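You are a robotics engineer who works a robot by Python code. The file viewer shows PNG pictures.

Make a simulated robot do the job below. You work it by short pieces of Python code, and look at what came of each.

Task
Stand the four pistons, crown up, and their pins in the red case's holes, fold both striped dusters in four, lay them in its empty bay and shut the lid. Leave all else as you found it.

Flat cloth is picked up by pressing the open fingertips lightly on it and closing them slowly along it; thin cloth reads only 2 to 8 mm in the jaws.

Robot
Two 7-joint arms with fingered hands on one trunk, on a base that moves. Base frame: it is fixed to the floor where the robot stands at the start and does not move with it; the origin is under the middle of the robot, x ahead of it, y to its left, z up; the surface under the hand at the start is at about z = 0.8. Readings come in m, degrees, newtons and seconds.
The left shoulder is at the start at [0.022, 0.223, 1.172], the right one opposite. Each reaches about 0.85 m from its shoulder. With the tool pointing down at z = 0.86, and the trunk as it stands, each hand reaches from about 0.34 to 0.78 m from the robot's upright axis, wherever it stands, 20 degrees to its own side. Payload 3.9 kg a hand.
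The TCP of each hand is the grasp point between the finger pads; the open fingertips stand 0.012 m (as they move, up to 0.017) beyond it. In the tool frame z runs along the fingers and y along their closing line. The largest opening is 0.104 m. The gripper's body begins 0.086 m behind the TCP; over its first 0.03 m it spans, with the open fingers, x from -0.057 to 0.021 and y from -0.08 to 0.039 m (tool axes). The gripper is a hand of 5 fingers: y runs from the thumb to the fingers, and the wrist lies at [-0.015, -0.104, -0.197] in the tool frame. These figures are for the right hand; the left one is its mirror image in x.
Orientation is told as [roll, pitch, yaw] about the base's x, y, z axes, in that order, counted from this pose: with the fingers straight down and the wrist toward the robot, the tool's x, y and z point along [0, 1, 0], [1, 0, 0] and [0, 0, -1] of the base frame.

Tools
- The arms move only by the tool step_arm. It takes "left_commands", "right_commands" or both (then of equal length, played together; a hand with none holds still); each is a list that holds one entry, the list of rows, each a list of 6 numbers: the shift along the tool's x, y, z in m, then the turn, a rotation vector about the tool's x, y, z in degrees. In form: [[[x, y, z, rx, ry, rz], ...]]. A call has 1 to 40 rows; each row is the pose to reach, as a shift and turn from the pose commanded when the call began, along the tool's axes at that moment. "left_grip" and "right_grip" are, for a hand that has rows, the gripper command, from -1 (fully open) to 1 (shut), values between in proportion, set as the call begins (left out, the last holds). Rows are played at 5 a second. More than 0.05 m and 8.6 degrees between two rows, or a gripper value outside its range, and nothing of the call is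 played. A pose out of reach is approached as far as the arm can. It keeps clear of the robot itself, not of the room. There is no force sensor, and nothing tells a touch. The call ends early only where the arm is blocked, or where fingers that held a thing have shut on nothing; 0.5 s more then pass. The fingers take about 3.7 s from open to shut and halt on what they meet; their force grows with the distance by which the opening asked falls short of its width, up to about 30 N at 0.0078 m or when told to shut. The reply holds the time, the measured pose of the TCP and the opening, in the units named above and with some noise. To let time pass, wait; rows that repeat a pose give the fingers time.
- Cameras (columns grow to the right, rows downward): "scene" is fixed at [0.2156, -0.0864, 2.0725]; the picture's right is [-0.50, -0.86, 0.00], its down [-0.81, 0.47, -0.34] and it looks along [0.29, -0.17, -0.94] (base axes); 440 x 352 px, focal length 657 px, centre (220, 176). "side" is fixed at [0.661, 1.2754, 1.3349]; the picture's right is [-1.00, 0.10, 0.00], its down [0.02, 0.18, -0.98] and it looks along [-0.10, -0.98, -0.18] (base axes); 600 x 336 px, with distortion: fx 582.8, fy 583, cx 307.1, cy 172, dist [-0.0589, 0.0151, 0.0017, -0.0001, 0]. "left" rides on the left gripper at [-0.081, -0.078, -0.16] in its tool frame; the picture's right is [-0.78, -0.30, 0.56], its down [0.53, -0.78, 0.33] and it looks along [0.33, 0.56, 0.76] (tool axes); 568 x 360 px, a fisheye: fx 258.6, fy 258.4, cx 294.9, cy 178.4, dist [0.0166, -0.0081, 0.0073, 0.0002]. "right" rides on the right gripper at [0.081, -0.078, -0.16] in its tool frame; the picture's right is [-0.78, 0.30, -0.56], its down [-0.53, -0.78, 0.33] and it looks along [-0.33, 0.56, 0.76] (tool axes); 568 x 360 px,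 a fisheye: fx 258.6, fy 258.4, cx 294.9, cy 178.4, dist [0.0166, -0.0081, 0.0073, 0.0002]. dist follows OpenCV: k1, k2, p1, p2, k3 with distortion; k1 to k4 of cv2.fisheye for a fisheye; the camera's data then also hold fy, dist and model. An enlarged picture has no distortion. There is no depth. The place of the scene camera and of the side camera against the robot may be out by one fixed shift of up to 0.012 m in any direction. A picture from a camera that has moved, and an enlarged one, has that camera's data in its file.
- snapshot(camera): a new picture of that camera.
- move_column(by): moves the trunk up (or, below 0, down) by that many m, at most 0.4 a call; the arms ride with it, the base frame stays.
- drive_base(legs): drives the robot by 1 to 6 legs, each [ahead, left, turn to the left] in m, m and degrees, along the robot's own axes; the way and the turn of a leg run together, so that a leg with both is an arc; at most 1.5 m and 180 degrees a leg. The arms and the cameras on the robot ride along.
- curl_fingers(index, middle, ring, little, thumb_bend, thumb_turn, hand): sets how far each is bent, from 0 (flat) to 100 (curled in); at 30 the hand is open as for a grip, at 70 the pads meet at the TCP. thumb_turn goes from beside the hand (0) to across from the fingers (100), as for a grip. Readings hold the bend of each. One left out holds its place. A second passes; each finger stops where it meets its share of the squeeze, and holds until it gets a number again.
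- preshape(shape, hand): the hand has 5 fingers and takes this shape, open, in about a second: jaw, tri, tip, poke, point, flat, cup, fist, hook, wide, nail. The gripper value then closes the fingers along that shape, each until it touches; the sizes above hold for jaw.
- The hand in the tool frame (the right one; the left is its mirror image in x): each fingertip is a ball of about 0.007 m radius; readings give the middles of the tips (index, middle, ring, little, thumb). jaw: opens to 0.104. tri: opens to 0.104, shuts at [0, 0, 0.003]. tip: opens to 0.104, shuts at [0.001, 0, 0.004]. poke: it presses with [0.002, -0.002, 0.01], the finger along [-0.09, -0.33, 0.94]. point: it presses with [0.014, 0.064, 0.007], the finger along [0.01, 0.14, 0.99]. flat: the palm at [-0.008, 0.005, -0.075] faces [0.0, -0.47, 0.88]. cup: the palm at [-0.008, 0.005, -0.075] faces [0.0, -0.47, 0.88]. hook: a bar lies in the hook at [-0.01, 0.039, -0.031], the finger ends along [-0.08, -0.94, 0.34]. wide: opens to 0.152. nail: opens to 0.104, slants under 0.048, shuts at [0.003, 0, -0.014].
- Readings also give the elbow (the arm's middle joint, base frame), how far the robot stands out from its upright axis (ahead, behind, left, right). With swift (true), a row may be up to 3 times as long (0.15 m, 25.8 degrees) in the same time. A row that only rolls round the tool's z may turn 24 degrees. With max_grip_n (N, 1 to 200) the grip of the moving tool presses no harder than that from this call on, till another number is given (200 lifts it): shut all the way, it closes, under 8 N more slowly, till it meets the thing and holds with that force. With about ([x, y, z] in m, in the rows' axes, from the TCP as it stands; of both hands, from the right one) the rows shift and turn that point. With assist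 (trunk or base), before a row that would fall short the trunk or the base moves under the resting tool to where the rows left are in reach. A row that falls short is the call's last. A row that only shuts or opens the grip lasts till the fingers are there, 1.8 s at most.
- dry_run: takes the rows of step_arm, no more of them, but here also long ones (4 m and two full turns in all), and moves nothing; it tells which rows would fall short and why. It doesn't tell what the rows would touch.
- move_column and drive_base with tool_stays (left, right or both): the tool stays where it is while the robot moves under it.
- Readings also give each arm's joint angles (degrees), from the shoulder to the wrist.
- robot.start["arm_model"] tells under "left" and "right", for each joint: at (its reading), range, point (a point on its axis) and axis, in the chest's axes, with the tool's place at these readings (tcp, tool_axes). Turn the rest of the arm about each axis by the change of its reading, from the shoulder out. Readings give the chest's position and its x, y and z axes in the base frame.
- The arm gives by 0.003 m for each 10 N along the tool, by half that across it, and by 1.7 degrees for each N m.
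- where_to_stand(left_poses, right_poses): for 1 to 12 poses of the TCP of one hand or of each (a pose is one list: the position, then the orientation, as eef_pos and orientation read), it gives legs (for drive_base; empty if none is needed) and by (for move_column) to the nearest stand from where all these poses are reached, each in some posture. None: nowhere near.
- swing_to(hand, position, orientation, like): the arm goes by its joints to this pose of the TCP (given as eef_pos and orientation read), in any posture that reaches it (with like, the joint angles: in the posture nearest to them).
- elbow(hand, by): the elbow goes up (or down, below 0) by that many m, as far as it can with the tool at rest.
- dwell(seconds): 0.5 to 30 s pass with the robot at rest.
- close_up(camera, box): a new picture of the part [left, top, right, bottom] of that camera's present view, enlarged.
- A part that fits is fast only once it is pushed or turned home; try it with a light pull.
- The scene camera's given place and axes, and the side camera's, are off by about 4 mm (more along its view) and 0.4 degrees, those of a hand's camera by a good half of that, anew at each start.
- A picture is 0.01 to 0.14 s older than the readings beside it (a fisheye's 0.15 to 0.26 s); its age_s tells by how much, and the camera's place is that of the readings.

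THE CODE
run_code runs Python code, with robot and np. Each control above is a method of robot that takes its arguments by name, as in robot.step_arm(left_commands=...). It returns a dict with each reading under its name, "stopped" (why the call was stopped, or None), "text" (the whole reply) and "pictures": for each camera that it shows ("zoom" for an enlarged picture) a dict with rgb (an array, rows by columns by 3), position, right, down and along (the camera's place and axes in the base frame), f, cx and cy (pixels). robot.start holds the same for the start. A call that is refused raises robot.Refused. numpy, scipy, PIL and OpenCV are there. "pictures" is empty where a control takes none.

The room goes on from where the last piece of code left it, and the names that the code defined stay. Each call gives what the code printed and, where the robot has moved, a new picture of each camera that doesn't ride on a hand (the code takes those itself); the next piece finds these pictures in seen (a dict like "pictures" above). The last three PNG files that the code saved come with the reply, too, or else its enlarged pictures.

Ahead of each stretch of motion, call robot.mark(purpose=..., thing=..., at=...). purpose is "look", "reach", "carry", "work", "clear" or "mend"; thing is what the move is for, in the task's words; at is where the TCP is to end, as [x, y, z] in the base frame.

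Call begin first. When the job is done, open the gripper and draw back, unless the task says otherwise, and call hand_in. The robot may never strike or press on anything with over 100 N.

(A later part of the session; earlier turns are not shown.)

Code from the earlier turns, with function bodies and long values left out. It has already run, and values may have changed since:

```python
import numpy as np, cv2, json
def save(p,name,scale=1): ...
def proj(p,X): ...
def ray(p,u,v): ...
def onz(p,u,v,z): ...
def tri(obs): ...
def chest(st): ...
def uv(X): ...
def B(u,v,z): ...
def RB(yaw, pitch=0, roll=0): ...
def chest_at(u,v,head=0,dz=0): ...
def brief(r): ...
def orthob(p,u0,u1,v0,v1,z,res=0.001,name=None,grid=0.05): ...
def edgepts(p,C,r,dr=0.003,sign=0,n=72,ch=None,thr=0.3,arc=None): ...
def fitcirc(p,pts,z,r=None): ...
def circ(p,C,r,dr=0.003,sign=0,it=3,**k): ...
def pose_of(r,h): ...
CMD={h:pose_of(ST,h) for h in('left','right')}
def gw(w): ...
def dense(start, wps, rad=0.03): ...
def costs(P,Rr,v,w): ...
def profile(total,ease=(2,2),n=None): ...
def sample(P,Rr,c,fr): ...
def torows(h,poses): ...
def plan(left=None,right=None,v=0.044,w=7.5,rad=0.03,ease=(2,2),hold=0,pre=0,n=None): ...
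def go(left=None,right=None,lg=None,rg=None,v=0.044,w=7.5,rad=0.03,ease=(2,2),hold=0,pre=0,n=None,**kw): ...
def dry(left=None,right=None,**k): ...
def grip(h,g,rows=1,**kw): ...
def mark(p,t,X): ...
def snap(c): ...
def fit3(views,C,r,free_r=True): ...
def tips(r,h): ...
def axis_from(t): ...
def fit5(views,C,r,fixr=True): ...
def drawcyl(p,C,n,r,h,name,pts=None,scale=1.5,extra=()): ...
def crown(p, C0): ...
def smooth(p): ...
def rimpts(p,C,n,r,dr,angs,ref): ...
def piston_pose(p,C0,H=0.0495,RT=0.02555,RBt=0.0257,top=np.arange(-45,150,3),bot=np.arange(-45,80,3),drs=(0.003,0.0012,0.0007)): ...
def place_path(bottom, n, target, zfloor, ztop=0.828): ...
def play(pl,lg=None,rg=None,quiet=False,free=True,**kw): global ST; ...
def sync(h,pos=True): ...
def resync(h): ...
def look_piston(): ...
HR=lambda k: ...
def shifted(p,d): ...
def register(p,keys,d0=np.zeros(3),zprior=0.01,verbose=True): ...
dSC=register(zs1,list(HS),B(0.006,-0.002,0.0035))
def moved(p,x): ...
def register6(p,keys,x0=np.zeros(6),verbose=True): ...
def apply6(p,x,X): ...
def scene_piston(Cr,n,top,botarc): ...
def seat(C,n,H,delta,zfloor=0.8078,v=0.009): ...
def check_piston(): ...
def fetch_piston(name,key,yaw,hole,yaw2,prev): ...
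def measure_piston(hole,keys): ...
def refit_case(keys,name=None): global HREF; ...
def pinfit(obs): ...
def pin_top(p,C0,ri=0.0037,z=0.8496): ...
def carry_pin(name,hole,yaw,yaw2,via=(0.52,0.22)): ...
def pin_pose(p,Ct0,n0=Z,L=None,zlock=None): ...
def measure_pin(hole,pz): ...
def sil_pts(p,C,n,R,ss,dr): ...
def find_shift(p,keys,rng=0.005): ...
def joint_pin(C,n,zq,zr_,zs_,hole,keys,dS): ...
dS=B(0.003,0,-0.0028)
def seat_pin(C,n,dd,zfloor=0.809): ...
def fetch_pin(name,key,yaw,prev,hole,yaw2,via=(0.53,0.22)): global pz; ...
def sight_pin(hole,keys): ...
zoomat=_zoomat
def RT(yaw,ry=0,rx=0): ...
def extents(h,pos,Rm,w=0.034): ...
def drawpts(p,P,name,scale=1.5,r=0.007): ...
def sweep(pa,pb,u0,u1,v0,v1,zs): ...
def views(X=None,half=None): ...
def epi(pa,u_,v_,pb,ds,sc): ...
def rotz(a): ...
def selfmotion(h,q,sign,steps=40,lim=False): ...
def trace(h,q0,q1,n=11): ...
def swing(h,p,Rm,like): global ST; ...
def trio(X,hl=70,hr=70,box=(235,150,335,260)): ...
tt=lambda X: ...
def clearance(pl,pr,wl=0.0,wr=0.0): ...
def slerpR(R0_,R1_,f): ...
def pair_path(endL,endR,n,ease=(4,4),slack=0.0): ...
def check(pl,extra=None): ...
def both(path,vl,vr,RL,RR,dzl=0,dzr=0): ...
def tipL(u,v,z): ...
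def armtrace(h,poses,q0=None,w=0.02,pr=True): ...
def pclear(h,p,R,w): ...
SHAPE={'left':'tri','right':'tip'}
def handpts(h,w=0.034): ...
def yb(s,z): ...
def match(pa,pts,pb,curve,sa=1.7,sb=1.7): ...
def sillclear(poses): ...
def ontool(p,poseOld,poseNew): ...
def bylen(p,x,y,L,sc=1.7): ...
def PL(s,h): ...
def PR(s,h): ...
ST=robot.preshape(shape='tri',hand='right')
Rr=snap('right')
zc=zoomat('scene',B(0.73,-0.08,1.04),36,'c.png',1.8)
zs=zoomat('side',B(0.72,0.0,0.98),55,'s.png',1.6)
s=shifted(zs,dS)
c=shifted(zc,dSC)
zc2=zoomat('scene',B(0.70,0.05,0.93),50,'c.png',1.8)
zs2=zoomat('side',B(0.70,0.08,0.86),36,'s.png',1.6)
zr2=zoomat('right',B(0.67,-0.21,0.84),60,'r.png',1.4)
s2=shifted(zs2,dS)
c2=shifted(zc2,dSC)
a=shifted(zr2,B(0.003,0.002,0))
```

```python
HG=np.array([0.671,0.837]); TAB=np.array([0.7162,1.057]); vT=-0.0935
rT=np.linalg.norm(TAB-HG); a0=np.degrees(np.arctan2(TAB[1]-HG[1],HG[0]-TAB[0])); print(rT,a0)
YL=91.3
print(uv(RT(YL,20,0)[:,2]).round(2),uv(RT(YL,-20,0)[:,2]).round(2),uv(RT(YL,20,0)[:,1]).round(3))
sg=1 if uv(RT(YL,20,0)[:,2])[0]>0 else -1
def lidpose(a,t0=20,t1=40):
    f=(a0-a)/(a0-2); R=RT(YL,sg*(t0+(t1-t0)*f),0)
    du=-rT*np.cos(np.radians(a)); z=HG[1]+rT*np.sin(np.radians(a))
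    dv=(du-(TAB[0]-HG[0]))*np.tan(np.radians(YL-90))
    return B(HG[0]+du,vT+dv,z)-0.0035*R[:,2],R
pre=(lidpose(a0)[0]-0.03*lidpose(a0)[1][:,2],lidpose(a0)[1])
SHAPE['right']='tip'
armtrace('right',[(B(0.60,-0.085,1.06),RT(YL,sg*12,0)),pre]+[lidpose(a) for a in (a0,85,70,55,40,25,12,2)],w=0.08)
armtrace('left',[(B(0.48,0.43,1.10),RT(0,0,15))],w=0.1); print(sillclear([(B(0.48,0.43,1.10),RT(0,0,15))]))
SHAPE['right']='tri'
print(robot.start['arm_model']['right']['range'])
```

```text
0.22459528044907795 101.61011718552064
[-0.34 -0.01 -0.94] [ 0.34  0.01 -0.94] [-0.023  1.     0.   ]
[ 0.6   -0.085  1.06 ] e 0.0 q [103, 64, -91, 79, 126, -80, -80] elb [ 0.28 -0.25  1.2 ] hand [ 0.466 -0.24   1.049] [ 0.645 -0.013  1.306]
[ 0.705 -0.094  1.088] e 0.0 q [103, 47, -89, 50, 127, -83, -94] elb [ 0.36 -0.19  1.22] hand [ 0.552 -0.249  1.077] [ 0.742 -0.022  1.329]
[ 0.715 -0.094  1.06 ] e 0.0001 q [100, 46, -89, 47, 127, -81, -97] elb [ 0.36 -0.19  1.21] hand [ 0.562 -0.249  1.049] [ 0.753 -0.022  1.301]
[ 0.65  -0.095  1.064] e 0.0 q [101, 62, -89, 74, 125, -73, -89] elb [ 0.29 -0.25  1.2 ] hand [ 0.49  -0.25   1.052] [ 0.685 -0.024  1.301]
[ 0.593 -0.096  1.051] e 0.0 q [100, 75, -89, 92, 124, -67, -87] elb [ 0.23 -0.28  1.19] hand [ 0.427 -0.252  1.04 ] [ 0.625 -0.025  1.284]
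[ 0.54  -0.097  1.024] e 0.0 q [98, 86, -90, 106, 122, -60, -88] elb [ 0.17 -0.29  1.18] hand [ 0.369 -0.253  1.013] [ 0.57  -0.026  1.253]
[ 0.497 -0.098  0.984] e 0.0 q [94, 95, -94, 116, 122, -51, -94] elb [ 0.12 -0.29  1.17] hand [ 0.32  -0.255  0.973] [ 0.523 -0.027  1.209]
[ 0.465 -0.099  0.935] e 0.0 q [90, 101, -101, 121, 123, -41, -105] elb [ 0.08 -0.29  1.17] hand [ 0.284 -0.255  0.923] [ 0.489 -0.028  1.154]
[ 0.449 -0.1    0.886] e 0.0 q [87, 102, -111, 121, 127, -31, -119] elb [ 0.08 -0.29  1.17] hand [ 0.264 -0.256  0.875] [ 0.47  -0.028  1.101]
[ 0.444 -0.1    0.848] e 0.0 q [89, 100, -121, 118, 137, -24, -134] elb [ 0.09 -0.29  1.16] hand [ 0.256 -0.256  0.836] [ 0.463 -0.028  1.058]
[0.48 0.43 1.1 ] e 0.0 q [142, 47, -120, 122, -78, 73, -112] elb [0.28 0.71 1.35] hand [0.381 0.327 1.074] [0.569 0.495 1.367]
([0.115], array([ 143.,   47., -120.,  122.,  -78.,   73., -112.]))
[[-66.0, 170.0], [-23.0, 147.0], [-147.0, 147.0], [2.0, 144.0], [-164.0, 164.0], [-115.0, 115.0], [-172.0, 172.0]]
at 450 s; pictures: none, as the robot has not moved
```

```python
def lidpose(a,t0=20,t1=35):
    f=(a0-a)/(a0-2); R=RT(YL,sg*(t0+(t1-t0)*f),0)
    du=-rT*np.cos(np.radians(a)); z=HG[1]+rT*np.sin(np.radians(a))
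    dv=(du-(TAB[0]-HG[0]))*np.tan(np.radians(YL-90))
    return B(HG[0]+du,vT+dv,z)-0.0035*R[:,2],R
pG,RG=lidpose(a0); pre=(pG-0.022*RG[:,2],RG)
mark('reach',"red case's lid",pG)
ST=robot.preshape(shape='tip',hand='right'); SHAPE['right']='tip'
wr=[(B(0.585,-0.085,1.07),RT(YL,sg*12,0),0.05),(B(0.675,-0.0935,1.105),RT(YL,sg*19,0),0.03),pre]
wl=[(B(0.48,0.43,1.10),RT(0,0,15))]
pl=plan(left=wl,right=wr,v=0.026,w=5,ease=(3,5)); check(pl)
print(min(pclear('right',p,R,0.1)['lid'] for p,R in pl['right'][:9]))
print([uv(p).round(3).tolist() for p,R in pl['right']])
r=play(pl,lg=-1,rg=gw(0.100))
print(r['right_fingertips'])
Rr=snap('right'); save(Rr,'r.png',1.5)
zs=zoomat('side',B(0.715,-0.054,1.065),20,'s.png',1.5)
zr=zoomat('right',B(0.715,-0.0935,1.06),100,'r2.png',1.5)
```

```text
min clearance 0.396
every row is in reach
0.0355
[[0.563, -0.066, 0.948], [0.565, -0.068, 0.961], [0.569, -0.071, 0.981], [0.574, -0.075, 1.006], [0.578, -0.079, 1.031], [0.588, -0.083, 1.054], [0.604, -0.086, 1.073], [0.626, -0.089, 1.086], [0.65, -0.091, 1.095], [0.672, -0.093, 1.099], [0.689, -0.094, 1.095], [0.699, -0.094, 1.087], [0.705, -0.094, 1.083], [0.707, -0.094, 1.081]]
left 14 rows -> [0.4807 0.4303 1.0999] err mm [ 0.7  0.3 -0.1] deg [-0.1  0.  -0.3] w 0.0989 q [142, 47, -119, 122, -78, 73, -112]
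right 14 rows -> [ 0.7076 -0.0929  1.0813] err mm [0.2 0.8 0.3] deg [-0.1  0.2 -0. ] w 0.0961 q [102, 47, -88, 49, 126, -82, -94]
[[0.0002, 0.0546, 0.0031], [-0.0087, -0.0027, -0.0466], [-0.0248, -0.0072, -0.0557], [-0.0366, -0.0081, -0.062], [-0.0012, -0.0575, 0.002]]
at 455 s; pictures: scene, side, r.png, s.png, r2.png
```

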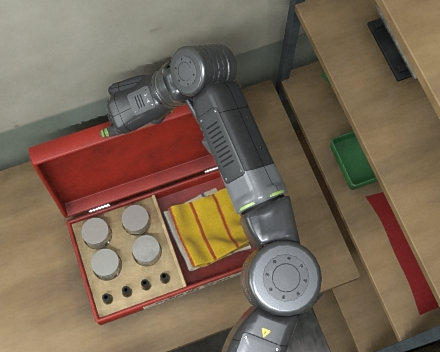

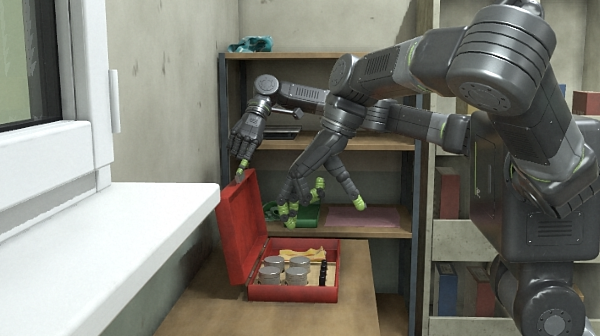

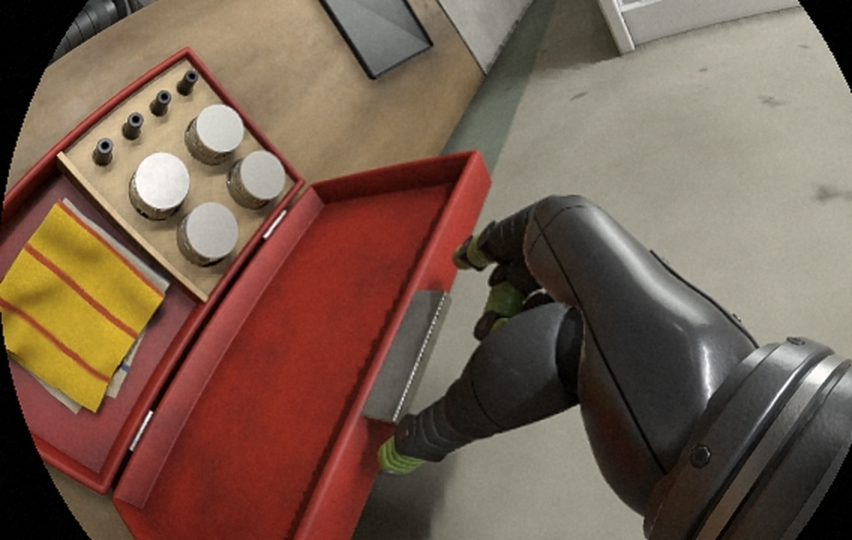

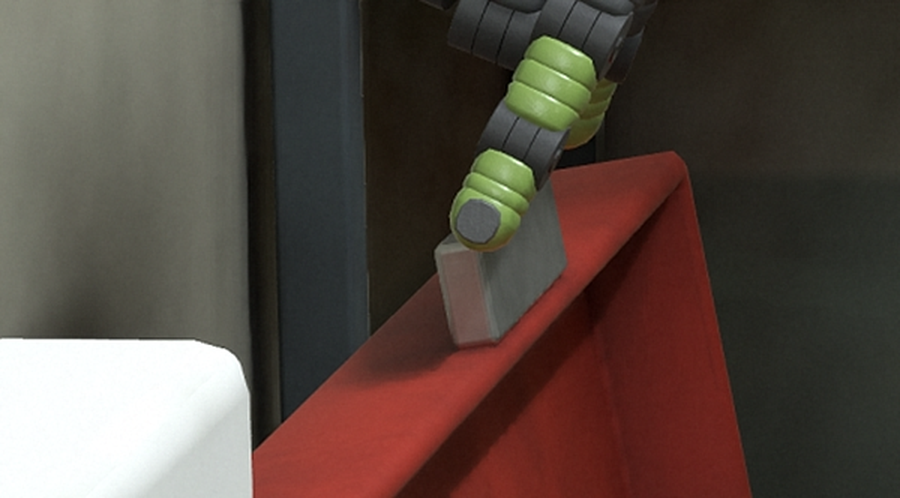

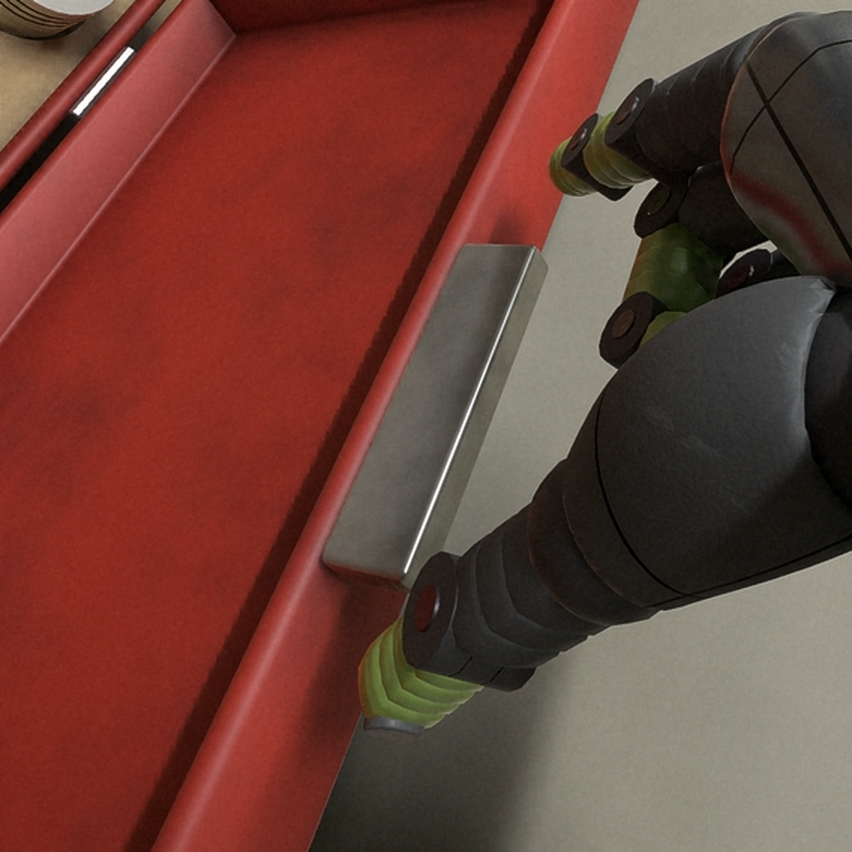

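```python
pm,Rm=pose_of(r,'right'); T=np.array(r['right_fingertips']); I_=pm+Rm@T[0]; Th=pm+Rm@T[4]
print('index',uv(I_).round(4),'thumb',uv(Th).round(4))
for n,p in(('right raw',zr),('right sh',shifted(zr,B(0.003,0.002,0))),('side',shifted(zs,dS))):
    print(n,np.round(np.array(proj(p,I_))*1.5),np.round(np.array(proj(p,Th))*1.5))
s=shifted(zs,dS)
for n,a in(('raw',zr),('sh',shifted(zr,B(0.003,0.002,0)))):
    for m,a_,b_ in(('L bot near',(499,343),(464,243)),('L top near',(482,249),(535,246)),('L top far',(437,250),(548,264)),('R bot near',(567,266),(322,562))):
        X,e=tri([(s,a_[0]/1.5,a_[1]/1.5),(a,b_[0]/1.5,b_[1]/1.5)]); print(n,m,uv(X).round(4),np.round(e,4))
for x,y in ((486,212),(470,294)):
    D=ray(s,x/1.5,y/1.5); o=np.array(s['position'])
    for vv in (uv(I_)[1],-0.054):
        t=(vv-uv(o)[1])/uv(D)[1]; print((x,y),uv(o+t*D).round(4))
zoomat('side',B(0.565,0.0,0.84),55,'s.png',1.6)
zoomat('scene',B(0.565,-0.08,0.84),105,'c.png',2)
```

```text
index [ 0.7073 -0.0383  1.0782] thumb [ 0.7108 -0.1504  1.0799]
right raw [568. 162.] [407. 647.]
right sh [560. 160.] [392. 653.]
side [492. 192.] [565.  91.]
raw L bot near [ 0.7112 -0.0553  1.0459] [0.0023 0.0023]
raw L top near [ 0.7148 -0.0556  1.0658] [0.0031 0.0031]
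raw L top far [ 0.7233 -0.0553  1.065 ] [0.0023 0.0023]
raw R bot near [ 0.7108 -0.1385  1.0458] [0.0021 0.0021]
sh L bot near [ 0.712  -0.0545  1.0468] [0.0034 0.0034]
sh L top near [ 0.7154 -0.055   1.0667] [0.0042 0.0042]
sh L top far [ 0.7239 -0.0546  1.0659] [0.0034 0.0034]
sh R bot near [ 0.7114 -0.1369  1.0468] [0.0033 0.0033]
(486, 212) [ 0.7086 -0.0383  1.0743]
(486, 212) [ 0.7113 -0.054   1.0715]
(470, 294) [ 0.7121 -0.0383  1.0578]
(470, 294) [ 0.7149 -0.054   1.0547]
at 455 s; pictures: s.png, c.png
```

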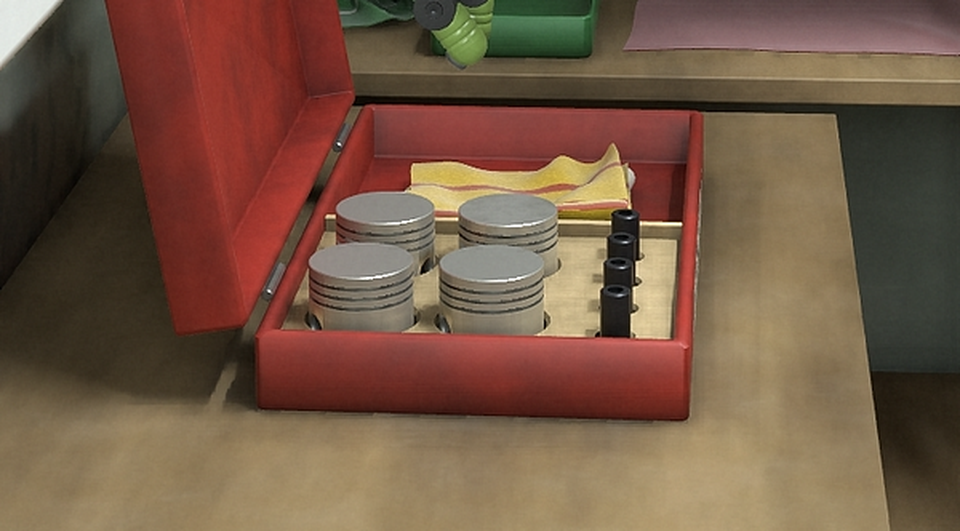

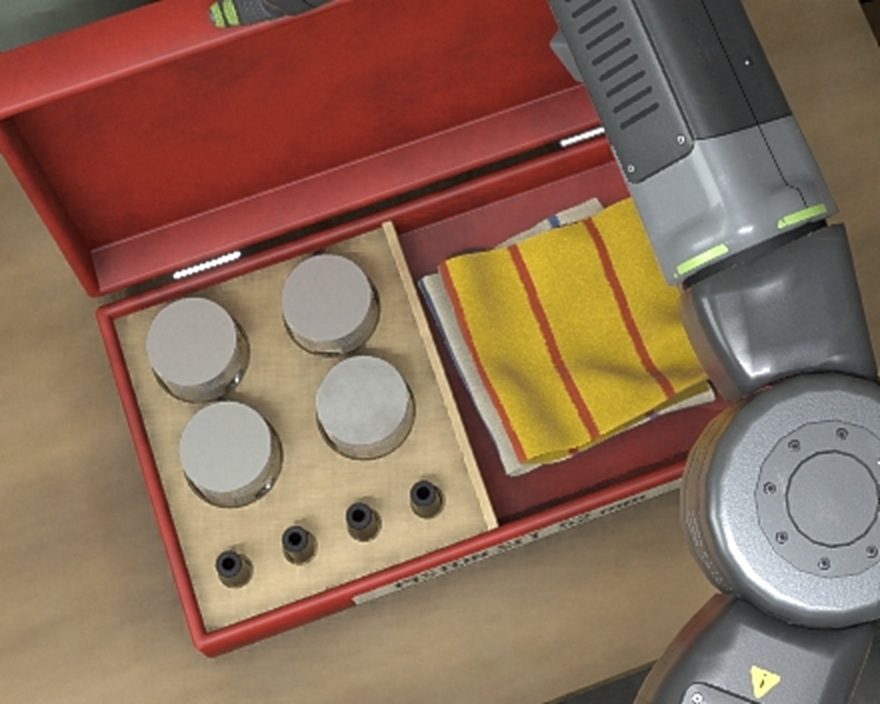

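```python
zsA=zoomat('side',B(0.565,0.0,0.84),55,None); sA=shifted(zsA,dS)
for x,y in ((688,418),(258,407),(690,345),(257,333)):
    D=ray(sA,x/1.6,y/1.6); o=np.array(sA['position']); t=(0.099-uv(o)[1])/uv(D)[1]; print(uv(o+t*D).round(4))
zcA=zoomat('scene',B(0.565,-0.08,0.84),105,None)
orthob(shifted(zcA,dSC),0.43,0.71,-0.30,0.13,0.837,0.0004,'c.png',0.02)
orthob(Rr,0.43,0.71,-0.30,0.13,0.837,0.0004,'r.png',0.02)
```

```text
[0.4631 0.099  0.7992]
[0.6697 0.099  0.7999]
[0.4625 0.099  0.8359]
[0.6695 0.099  0.8374]
at 455 s; pictures: c.png, r.png
```

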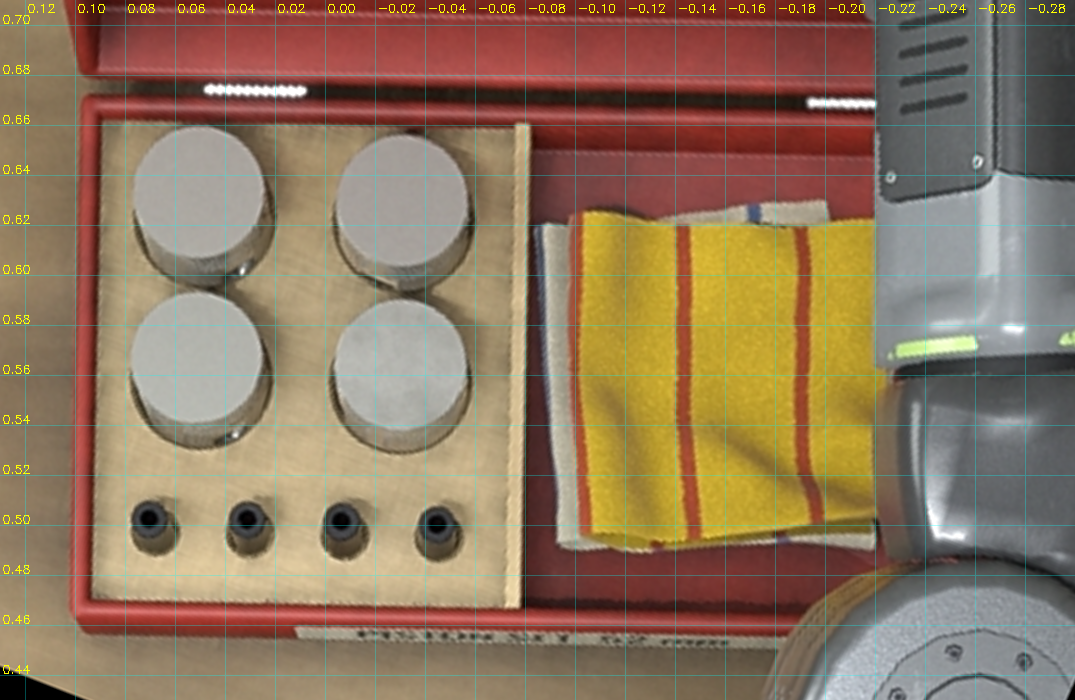

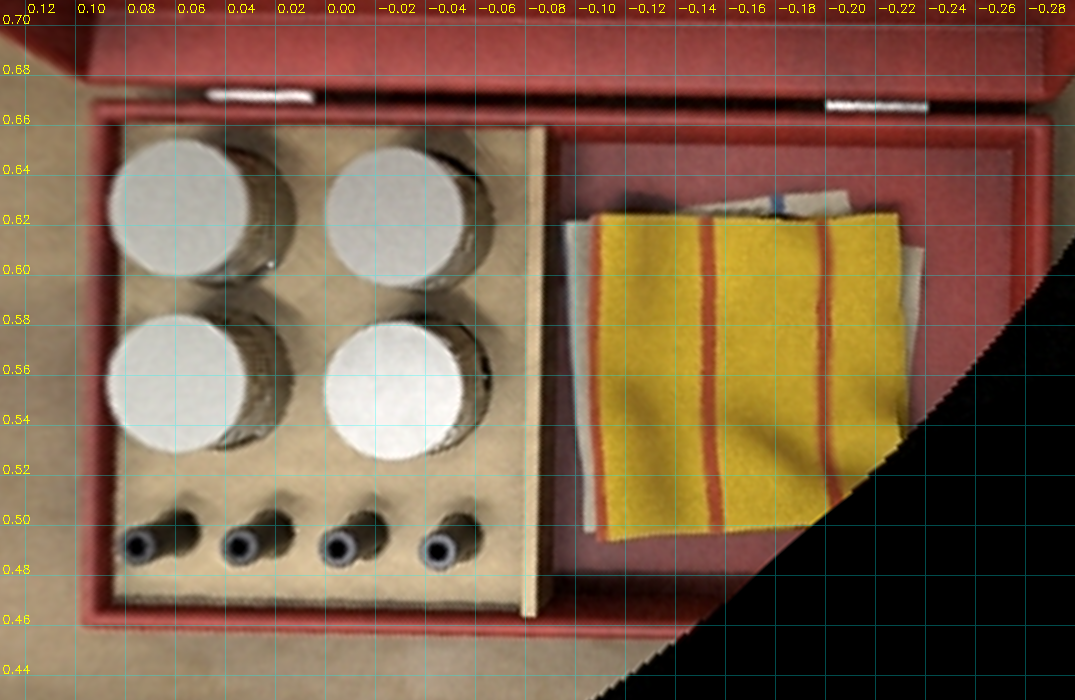

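```python
HG=np.array([0.6705,0.8372]); TAB=np.array([0.7155,1.0573]); YL=88.2
rT=np.linalg.norm(TAB-HG); a0=np.degrees(np.arctan2(TAB[1]-HG[1],HG[0]-TAB[0])); print(rT,a0)
def lidpose(a,t0=20,t1=35):
    f=(a0-a)/(a0-2); R=RT(YL,sg*(t0+(t1-t0)*f),0)
    u=HG[0]-rT*np.cos(np.radians(a)); z=HG[1]+rT*np.sin(np.radians(a))
    return B(u,vT+(TAB[0]-u)*0.02,z)-0.003*R[:,2]+0.0005*R[:,0],R
pG,RG=lidpose(a0)
mark('reach',"red case's lid",pG)
r=go(right=[(pG,RG)],v=0.008,w=2,ease=(1,2),free=False)
zs=zoomat('side',B(0.715,-0.054,1.06),16,'s0.png',1.3)
r=grip('right',1,rows=5,max_grip_n=12,free=False)
pm,Rm=pose_of(r,'right'); T=np.array(r['right_fingertips']); print(T[[0,4]],uv(pm+Rm@T[0]).round(4),uv(pm+Rm@T[4]).round(4))
zs=zoomat('side',B(0.715,-0.054,1.06),16,'s.png',1.3)
zr=zoomat('right',B(0.715,-0.0935,1.06),100,'r2.png',1.5)
```

```text
0.22465308811587686 101.55501986577556
right 5 rows -> [ 0.7137 -0.0923  1.0606] err mm [-0.3  1.2  0.7] deg [-0.1  0.2  0.3] w 0.0961 q [100, 48, -88, 51, 125, -78, -92]
right 5 rows -> [ 0.7128 -0.0935  1.0602] err mm [-1.2 -0.   0.3] deg [0.2 0.2 0.1] w 0.0914 q [100, 48, -88, 51, 125, -78, -92]
[[ 0.0009  0.0429  0.0066]
 [ 0.     -0.0481  0.0046]] [ 0.7154 -0.0506  1.0538] [ 0.7129 -0.1416  1.0557]
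at 458 s; pictures: scene, side, s0.png, s.png, r2.png
```

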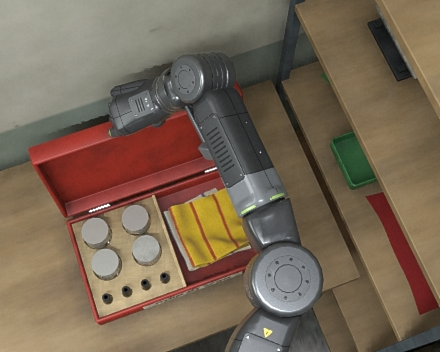

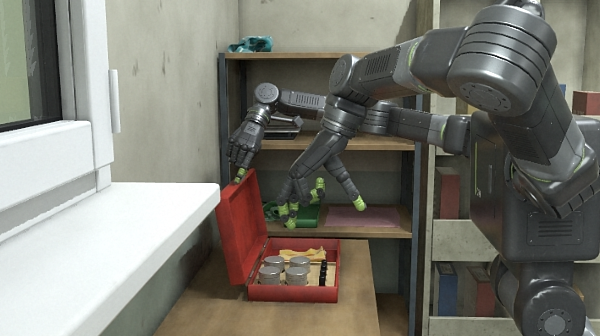

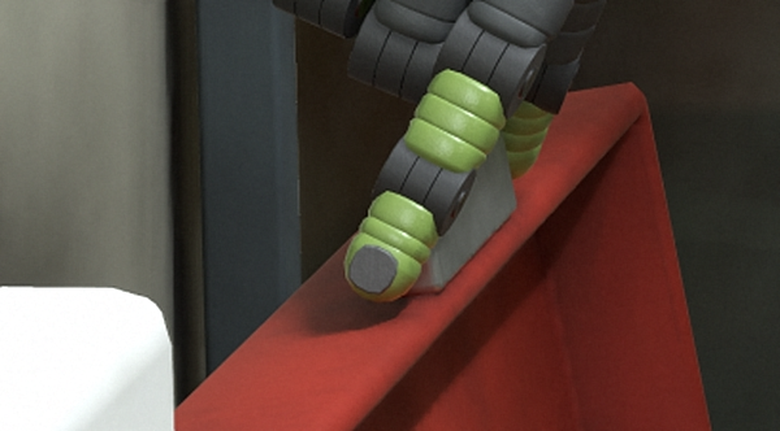

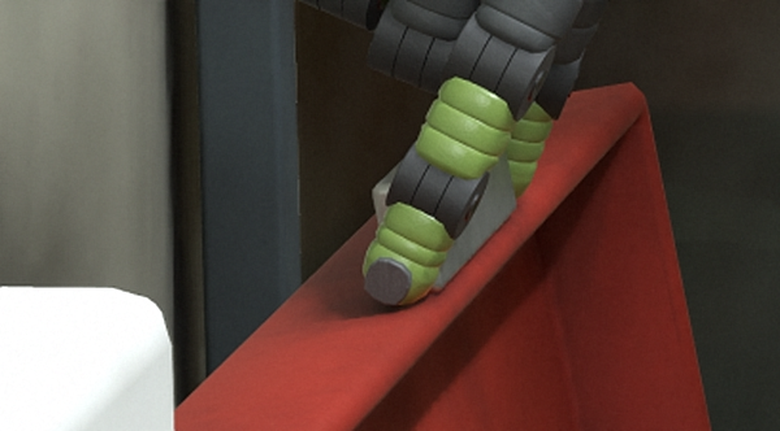

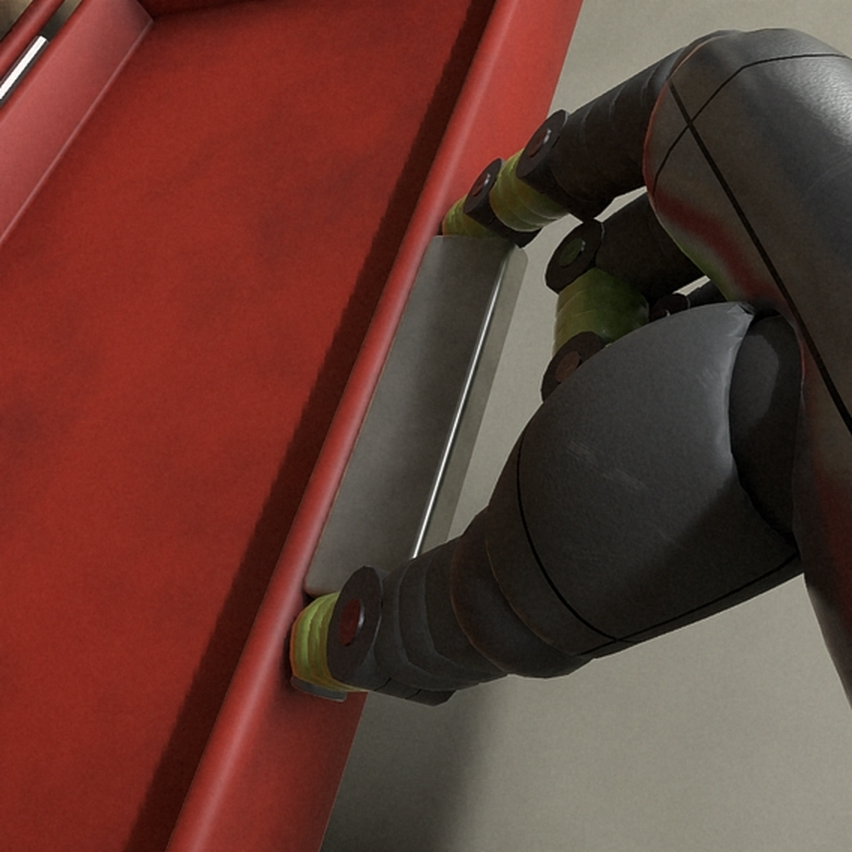

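```python
piv=(T[0]+T[4])/2; P0=uv(CMD['right'][0]+CMD['right'][1]@piv); print(P0)
rP=np.hypot(P0[0]-HG[0],P0[2]-HG[1]); aP=np.degrees(np.arctan2(P0[2]-HG[1],HG[0]-P0[0])); print(rP,aP)
def lidp(a,t0=20,t1=35):
    f=(aP-a)/(aP-2); R=RT(YL,sg*(t0+(t1-t0)*f),0)
    u=HG[0]-rP*np.cos(np.radians(a)); z=HG[1]+rP*np.sin(np.radians(a))
    return B(u,P0[1]+(P0[0]-u)*0.02,z)-R@piv,R
fr=profile(0,(4,7),28)
pl={'right':[lidp(aP+(6-aP)*f) for f in fr]}
print(np.round([aP+(6-aP)*f for f in fr],1)); check(pl)
mark('work',"red case's lid",lidp(1.5)[0])
r=play(pl,free=False)
pm,Rm=pose_of(r,'right'); T2=np.array(r['right_fingertips']); print(T2[[0,4]],uv(pm+Rm@T2[0]).round(4),uv(pm+Rm@T2[4]).round(4))
print([l for l in r['text'].split('\n') if 'stands out' in l])
zs=zoomat('side',B(0.55,0.0,0.85),60,'s.png',1.6)
Rr=snap('right'); save(Rr,'r.png',1.5)
```

```text
[ 0.71541488 -0.09609861  1.05453188]
0.22192451951511372 101.67664248832935
[101.1  99.5  96.9  93.1  88.9  84.6  80.4  76.1  71.9  67.6  63.4  59.1
  54.9  50.7  46.4  42.2  37.9  33.7  29.4  25.2  20.9  17.   13.6  10.9
   8.7   7.2   6.3   6. ]
min clearance 0.417
every row is in reach
right 28 rows -> [ 0.5348 -0.0892  1.0213] err mm [ 87.8  -1.1 156. ] deg [ 1.   6.9 -0.1] w 0.0365 q [96, 86, -88, 109, 119, -59, -80]
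STOPPED stopped in row 14 (right hand): the held thing left the tool; the commanded pose is now the measured one
time: 461.4
left_eef_pos: [0.5395, 0.3523, 1.1]
left_orientation: [-0.1, 15.0, -9.1]
left_width: 0.0989
left_shape: tri
left_bend: [30.0, 30.0, 95.0, 96.0, 33.0, 97.0]
left_fingertips: [[-0.0078, 0.0587, 0.0033], [0.0086, 0.0596, 0.0036], [0.0249, -0.0077, -0.056], [0.036, -0.0083, -0.062], [0.0009, -0.0594, 0.0017]]
left_joint angles: [142.1, 47.3, -119.2, 121.6, -77.9, 73.5, -112.6]
left_elbow: [0.385, 0.658, 1.344]
right_eef_pos: [0.5149, -0.17, 1.0213]
right_orientation: [-27.4, 0.3, 79.3]
right_width: 0.0365
right_shape: tip
right_bend: [60.0, 94.0, 95.0, 96.0, 51.0, 100.0]
right_fingertips: [[-0.0004, 0.0192, 0.0046], [-0.0088, -0.0036, -0.048], [-0.0253, -0.007, -0.0547], [-0.0359, -0.0079, -0.0611], [-0.001, -0.0352, 0.0031]]
right_joint angles: [96.5, 85.5, -88.3, 108.7, 118.7, -58.7, -80.3]
right_elbow: [0.124, -0.314, 1.1751]
right joints allow a turn about the tool's z of: [50.0, -140.0]
trunk travel left (down, up): [-0.287, 0.104]
robot x, y, heading: [0.1373, 0.2413, -8.7]
stands out: [0.47, 0.38, 0.52, 0.61]
chest position: [0.1203, 0.24, 1.1724]
chest axes: [[0.9881, -0.1487, -0.0406], [0.1488, 0.9889, 0.001], [0.04, -0.0071, 0.9992]]
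stopped in row 14 (right hand): the held thing left the tool; the commanded pose is now the measured one
[[-0.0004  0.0192  0.0046]
 [-0.001  -0.0352  0.0031]] [ 0.538  -0.0701  1.0173] [ 0.536  -0.1245  1.0192]
['stands out: [0.47, 0.38, 0.52, 0.61]']
at 462 s; pictures: scene, side, s.png, r.png
```

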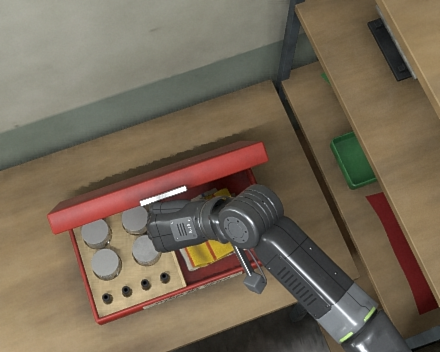

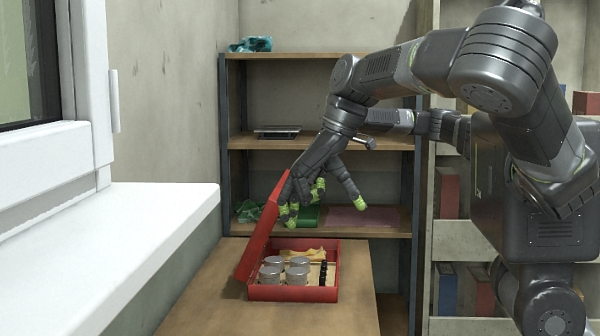

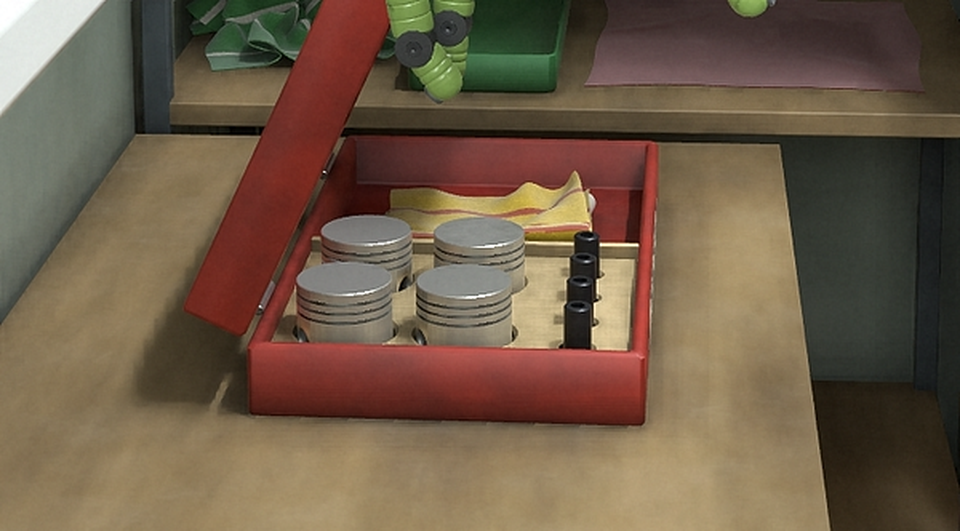

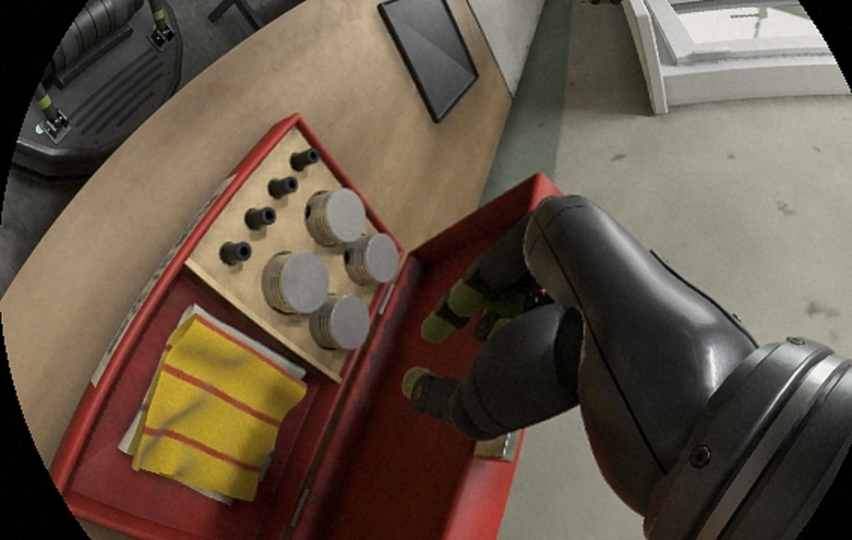

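```python
zs2=zoomat('side',B(0.62,0.1,0.94),70,'s.png',1.6); s=shifted(zs,dS)
def onv(p,x,y,vv):
    D=ray(p,x,y); o=np.array(p['position']); t=(vv-uv(o)[1])/uv(D)[1]; return uv(o+t*D)
A=[onv(s,x/1.6,y/1.6,0.098) for x,y in ((247,335),(388,32),(184,310),(318,3),(645,424),(249,414))]
print(np.round(A,4))
print(np.degrees(np.arctan2(A[1][2]-A[0][2],A[0][0]-A[1][0])),np.degrees(np.arctan2(A[3][2]-A[2][2],A[2][0]-A[3][0])),np.linalg.norm(A[0]-A[2]))
zc=zoomat('scene',B(0.6,-0.08,0.98),110,'c.png',2)
```

```text
[[0.6706 0.098  0.8425]
 [0.5952 0.098  1.0064]
 [0.7034 0.098  0.8555]
 [0.6309 0.098  1.0211]
 [0.4627 0.098  0.7982]
 [0.6703 0.098  0.7988]]
65.32250906108467 66.33810336898887 0.03535751589794333
at 462 s; pictures: s.png, c.png
```

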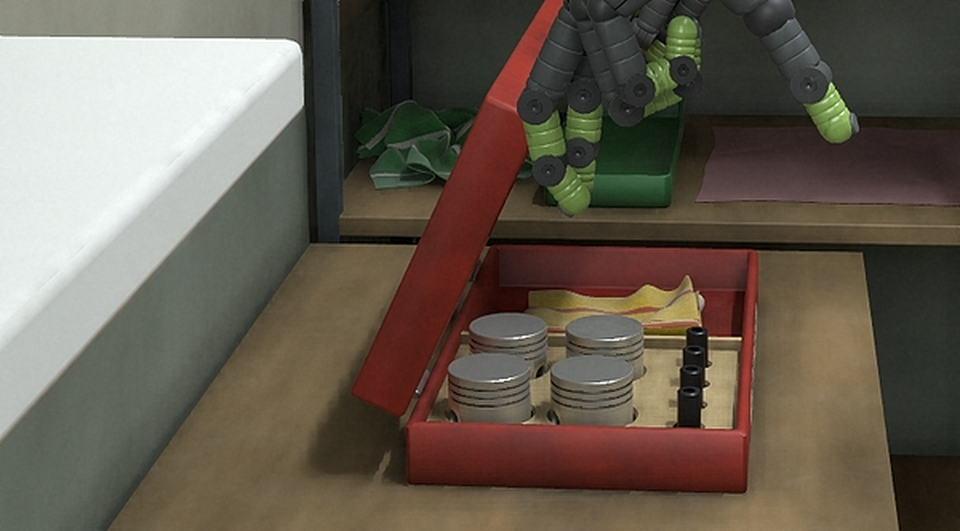

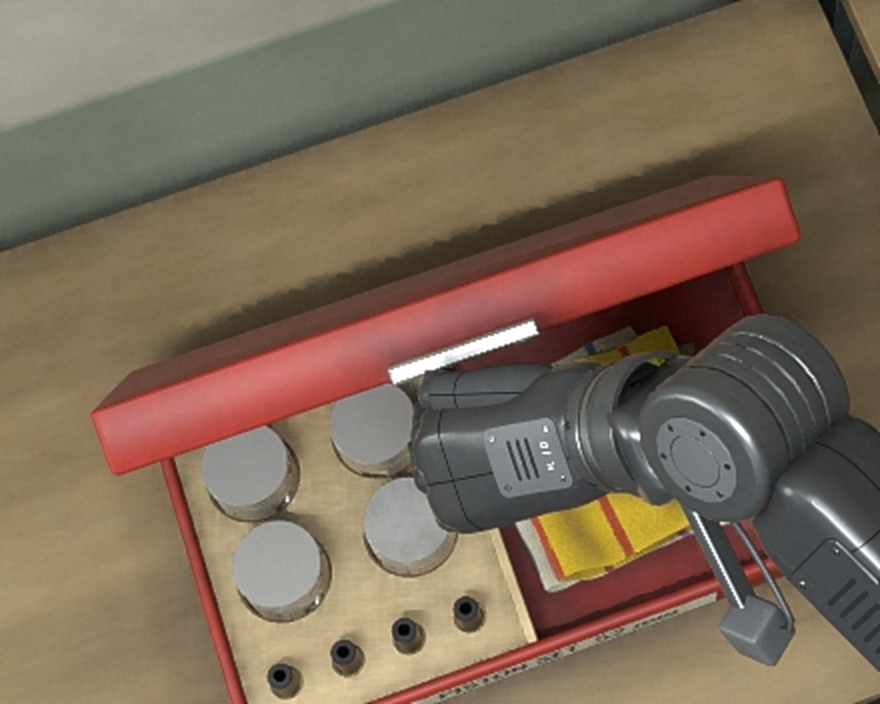

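```python
sync('right')
def lidclear(p,R,a,w=0.04):
    P=handpts('right',w); X=np.array([uv(p+R@q[:3]) for q in P]); rr=P[:,3]
    ca,sa=np.cos(np.radians(a)),np.sin(np.radians(a)); du=X[:,0]-HG[0]; dz=X[:,2]-HG[1]
    Y=np.c_[-du*ca+dz*sa,X[:,1],du*sa+dz*ca]
    def box(lo,hi):
        d=np.maximum(np.maximum(np.array(lo)-Y,Y-np.array(hi)),0); k=np.linalg.norm(d,axis=1)-rr; return round(float(k.min()),4),int(k.argmin())
    return box((0,-0.28,0),(0.2125,0.1,0.035)),box((0.21,-0.137,0.003),(0.233,-0.054,0.013))
aL=65.8; RHO=0.188
def pushp(a,off=0.042,t0=4,t1=18):
    f=np.clip((aL-a)/aL,0,1); R=RT(YL,sg*(t0+(t1-t0)*f),0); ca,sa=np.cos(np.radians(a)),np.sin(np.radians(a))
    return B(HG[0]-RHO*ca+off*sa,-0.09,HG[1]+RHO*sa+off*ca)-0.004*R[:,2],R
wps=[(B(0.548,-0.09,1.085),RT(YL,sg*20,0),0.03),(B(0.635,-0.09,1.088),RT(YL,sg*7,0),0.025),pushp(aL+3)]
plA=plan(right=wps,v=0.02,w=4,ease=(2,3))
for p,R in plA['right']: print(uv(p).round(3),lidclear(p,R,aL))
for a in (aL,55,40,25,10,0): print(a,uv(pushp(a)[0]).round(3),lidclear(*pushp(a),a))
armtrace('right',[w[:2] for w in wps]+[pushp(a) for a in (50,35,20,0)],w=0.04)
```

```text
[ 0.536 -0.089  1.026] ((0.04, 10), (0.0238, 10))
[ 0.539 -0.089  1.039] ((0.0372, 0), (0.0285, 10))
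[ 0.542 -0.09   1.057] ((0.0389, 0), (0.0279, 0))
[ 0.55  -0.09   1.074] ((0.0435, 0), (0.026, 0))
[ 0.565 -0.09   1.084] ((0.0447, 0), (0.0242, 0))
[ 0.583 -0.09   1.086] ((0.0396, 0), (0.0201, 0))
[ 0.601 -0.09   1.087] ((0.0329, 0), (0.0237, 0))
[ 0.619 -0.09   1.086] ((0.03, 0), (0.0348, 0))
[ 0.634 -0.09   1.077] ((0.0252, 0), (0.0422, 0))
[ 0.638 -0.09   1.059] ((0.0171, 0), (0.0391, 0))
[ 0.64  -0.09   1.044] ((0.0125, 0), (0.0363, 0))
[ 0.641 -0.09   1.035] ((0.0096, 0), (0.0342, 2))
[ 0.641 -0.09   1.032] ((0.0087, 0), (0.0337, 2))
65.8 [ 0.631 -0.09   1.03 ] ((-0.0011, 0), (0.0237, 2))
55 [ 0.597 -0.09   1.019] ((-0.0011, 0), (0.0263, 2))
40 [ 0.553 -0.09   0.994] ((-0.001, 0), (0.0282, 0))
25 [ 0.517 -0.09   0.959] ((-0.0009, 0), (0.0282, 0))
10 [ 0.492 -0.09   0.915] ((-0.0007, 0), (0.0282, 0))
0 [ 0.481 -0.09   0.883] ((-0.0006, 0), (0.0283, 0))
[ 0.548 -0.09   1.085] e 0.0 q [103, 77, -84, 98, 122, -75, -73] elb [ 0.21 -0.28  1.19] hand [ 0.391 -0.242  1.074] [ 0.587 -0.037  1.325]
[ 0.635 -0.09   1.088] e 0.0 q [103, 54, -86, 62, 125, -90, -78] elb [ 0.33 -0.22  1.21] hand [ 0.51  -0.244  1.077] [ 0.685 -0.038  1.335]
[ 0.641 -0.09   1.032] e 0.0002 q [98, 52, -88, 59, 125, -87, -81] elb [ 0.34 -0.21  1.19] hand [ 0.525 -0.244  1.021] [ 0.696 -0.038  1.279]
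[ 0.581 -0.09   1.012] e 0.0 q [96, 66, -88, 82, 124, -78, -77] elb [ 0.27 -0.26  1.18] hand [ 0.455 -0.244  1.001] [ 0.631 -0.038  1.259]
[ 0.54  -0.09   0.983] e 0.0 q [93, 76, -89, 95, 123, -70, -77] elb [ 0.22 -0.28  1.17] hand [ 0.406 -0.243  0.972] [ 0.587 -0.038  1.23 ]
[ 0.507 -0.09   0.945] e 0.0 q [88, 83, -91, 105, 121, -61, -81] elb [ 0.19 -0.29  1.17] hand [ 0.365 -0.243  0.933] [ 0.552 -0.037  1.19 ]
[ 0.481 -0.09   0.883] e 0.0 q [81, 87, -96, 110, 120, -47, -89] elb [ 0.16 -0.29  1.16] hand [ 0.329 -0.242  0.872] [ 0.522 -0.037  1.125]
at 462 s; pictures: none, as the robot has not moved
```

```python
mark('mend',"red case's lid",wps[-1][0])
r=play(plA,rg=gw(0.04),free=False)
fr=profile(0,(4,6),22); angs=[aL+3+(2.0-aL-3)*f for f in fr]
pl={'right':[pushp(a) for a in angs]}
mark('work',"red case's lid",pushp(0)[0])
r=play(pl,free=False)
print(r['right_fingertips'])
zs=zoomat('side',B(0.55,0.0,0.85),55,'s.png',1.6)
Rr=snap('right'); save(Rr,'r.png',1.5)
```

```text
right 13 rows -> [ 0.6427 -0.0896  1.0311] err mm [ 1.3  0.4 -0.6] deg [-0.1 -0.1  0.1] w 0.0366 q [97, 52, -86, 60, 124, -87, -80]
right 22 rows -> [ 0.4844 -0.0897  0.8891] err mm [ 1.6  0.2 -0.4] deg [ 0.   0.1 -0.1] w 0.0369 q [78, 87, -92, 110, 119, -49, -88]
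[[-0.0002, 0.0278, 0.0042], [-0.0085, -0.0048, -0.0472], [-0.0253, -0.007, -0.0547], [-0.0359, -0.0079, -0.0611], [-0.0001, -0.028, 0.0033]]
at 471 s; pictures: scene, side, s.png, r.png
```

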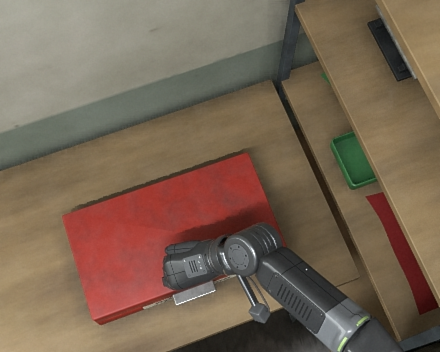

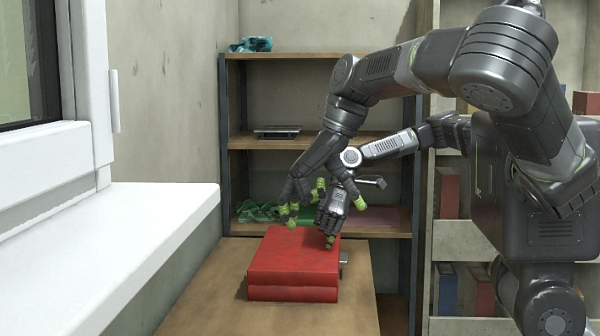

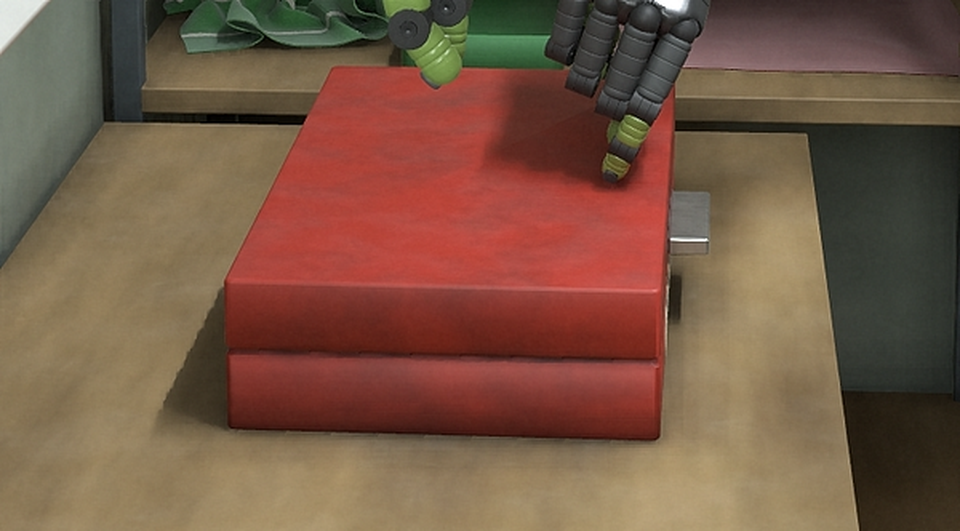

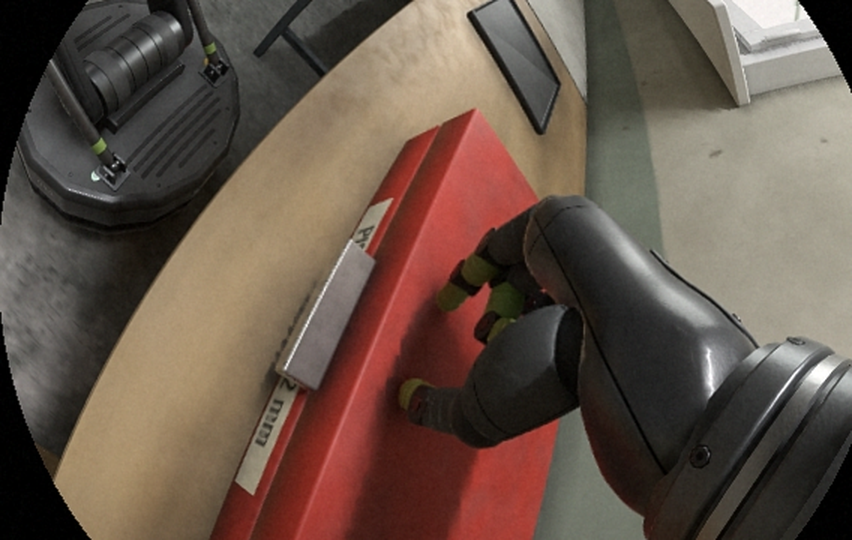

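```python
z1=zoomat('side',B(0.47,0.1,0.84),14,'s.png',1.3)
z2=zoomat('side',B(0.665,0.1,0.84),14,'s0.png',1.3)
s=shifted(zs,dS)
print(np.round([onv(s,x/1.6,y/1.6,0.099) for x,y in ((662,290),(226,282),(660,360),(228,351),(659,438),(229,428))],4))
z3=zoomat('right',B(0.46,-0.1,0.84),100,'r.png',1.4)
```

```text
[[0.4625 0.099  0.8729]
 [0.6697 0.099  0.8727]
 [0.4631 0.099  0.8381]
 [0.6694 0.099  0.8381]
 [0.4632 0.099  0.7989]
 [0.6696 0.099  0.7991]]
at 471 s; pictures: s.png, s0.png, r.png
```

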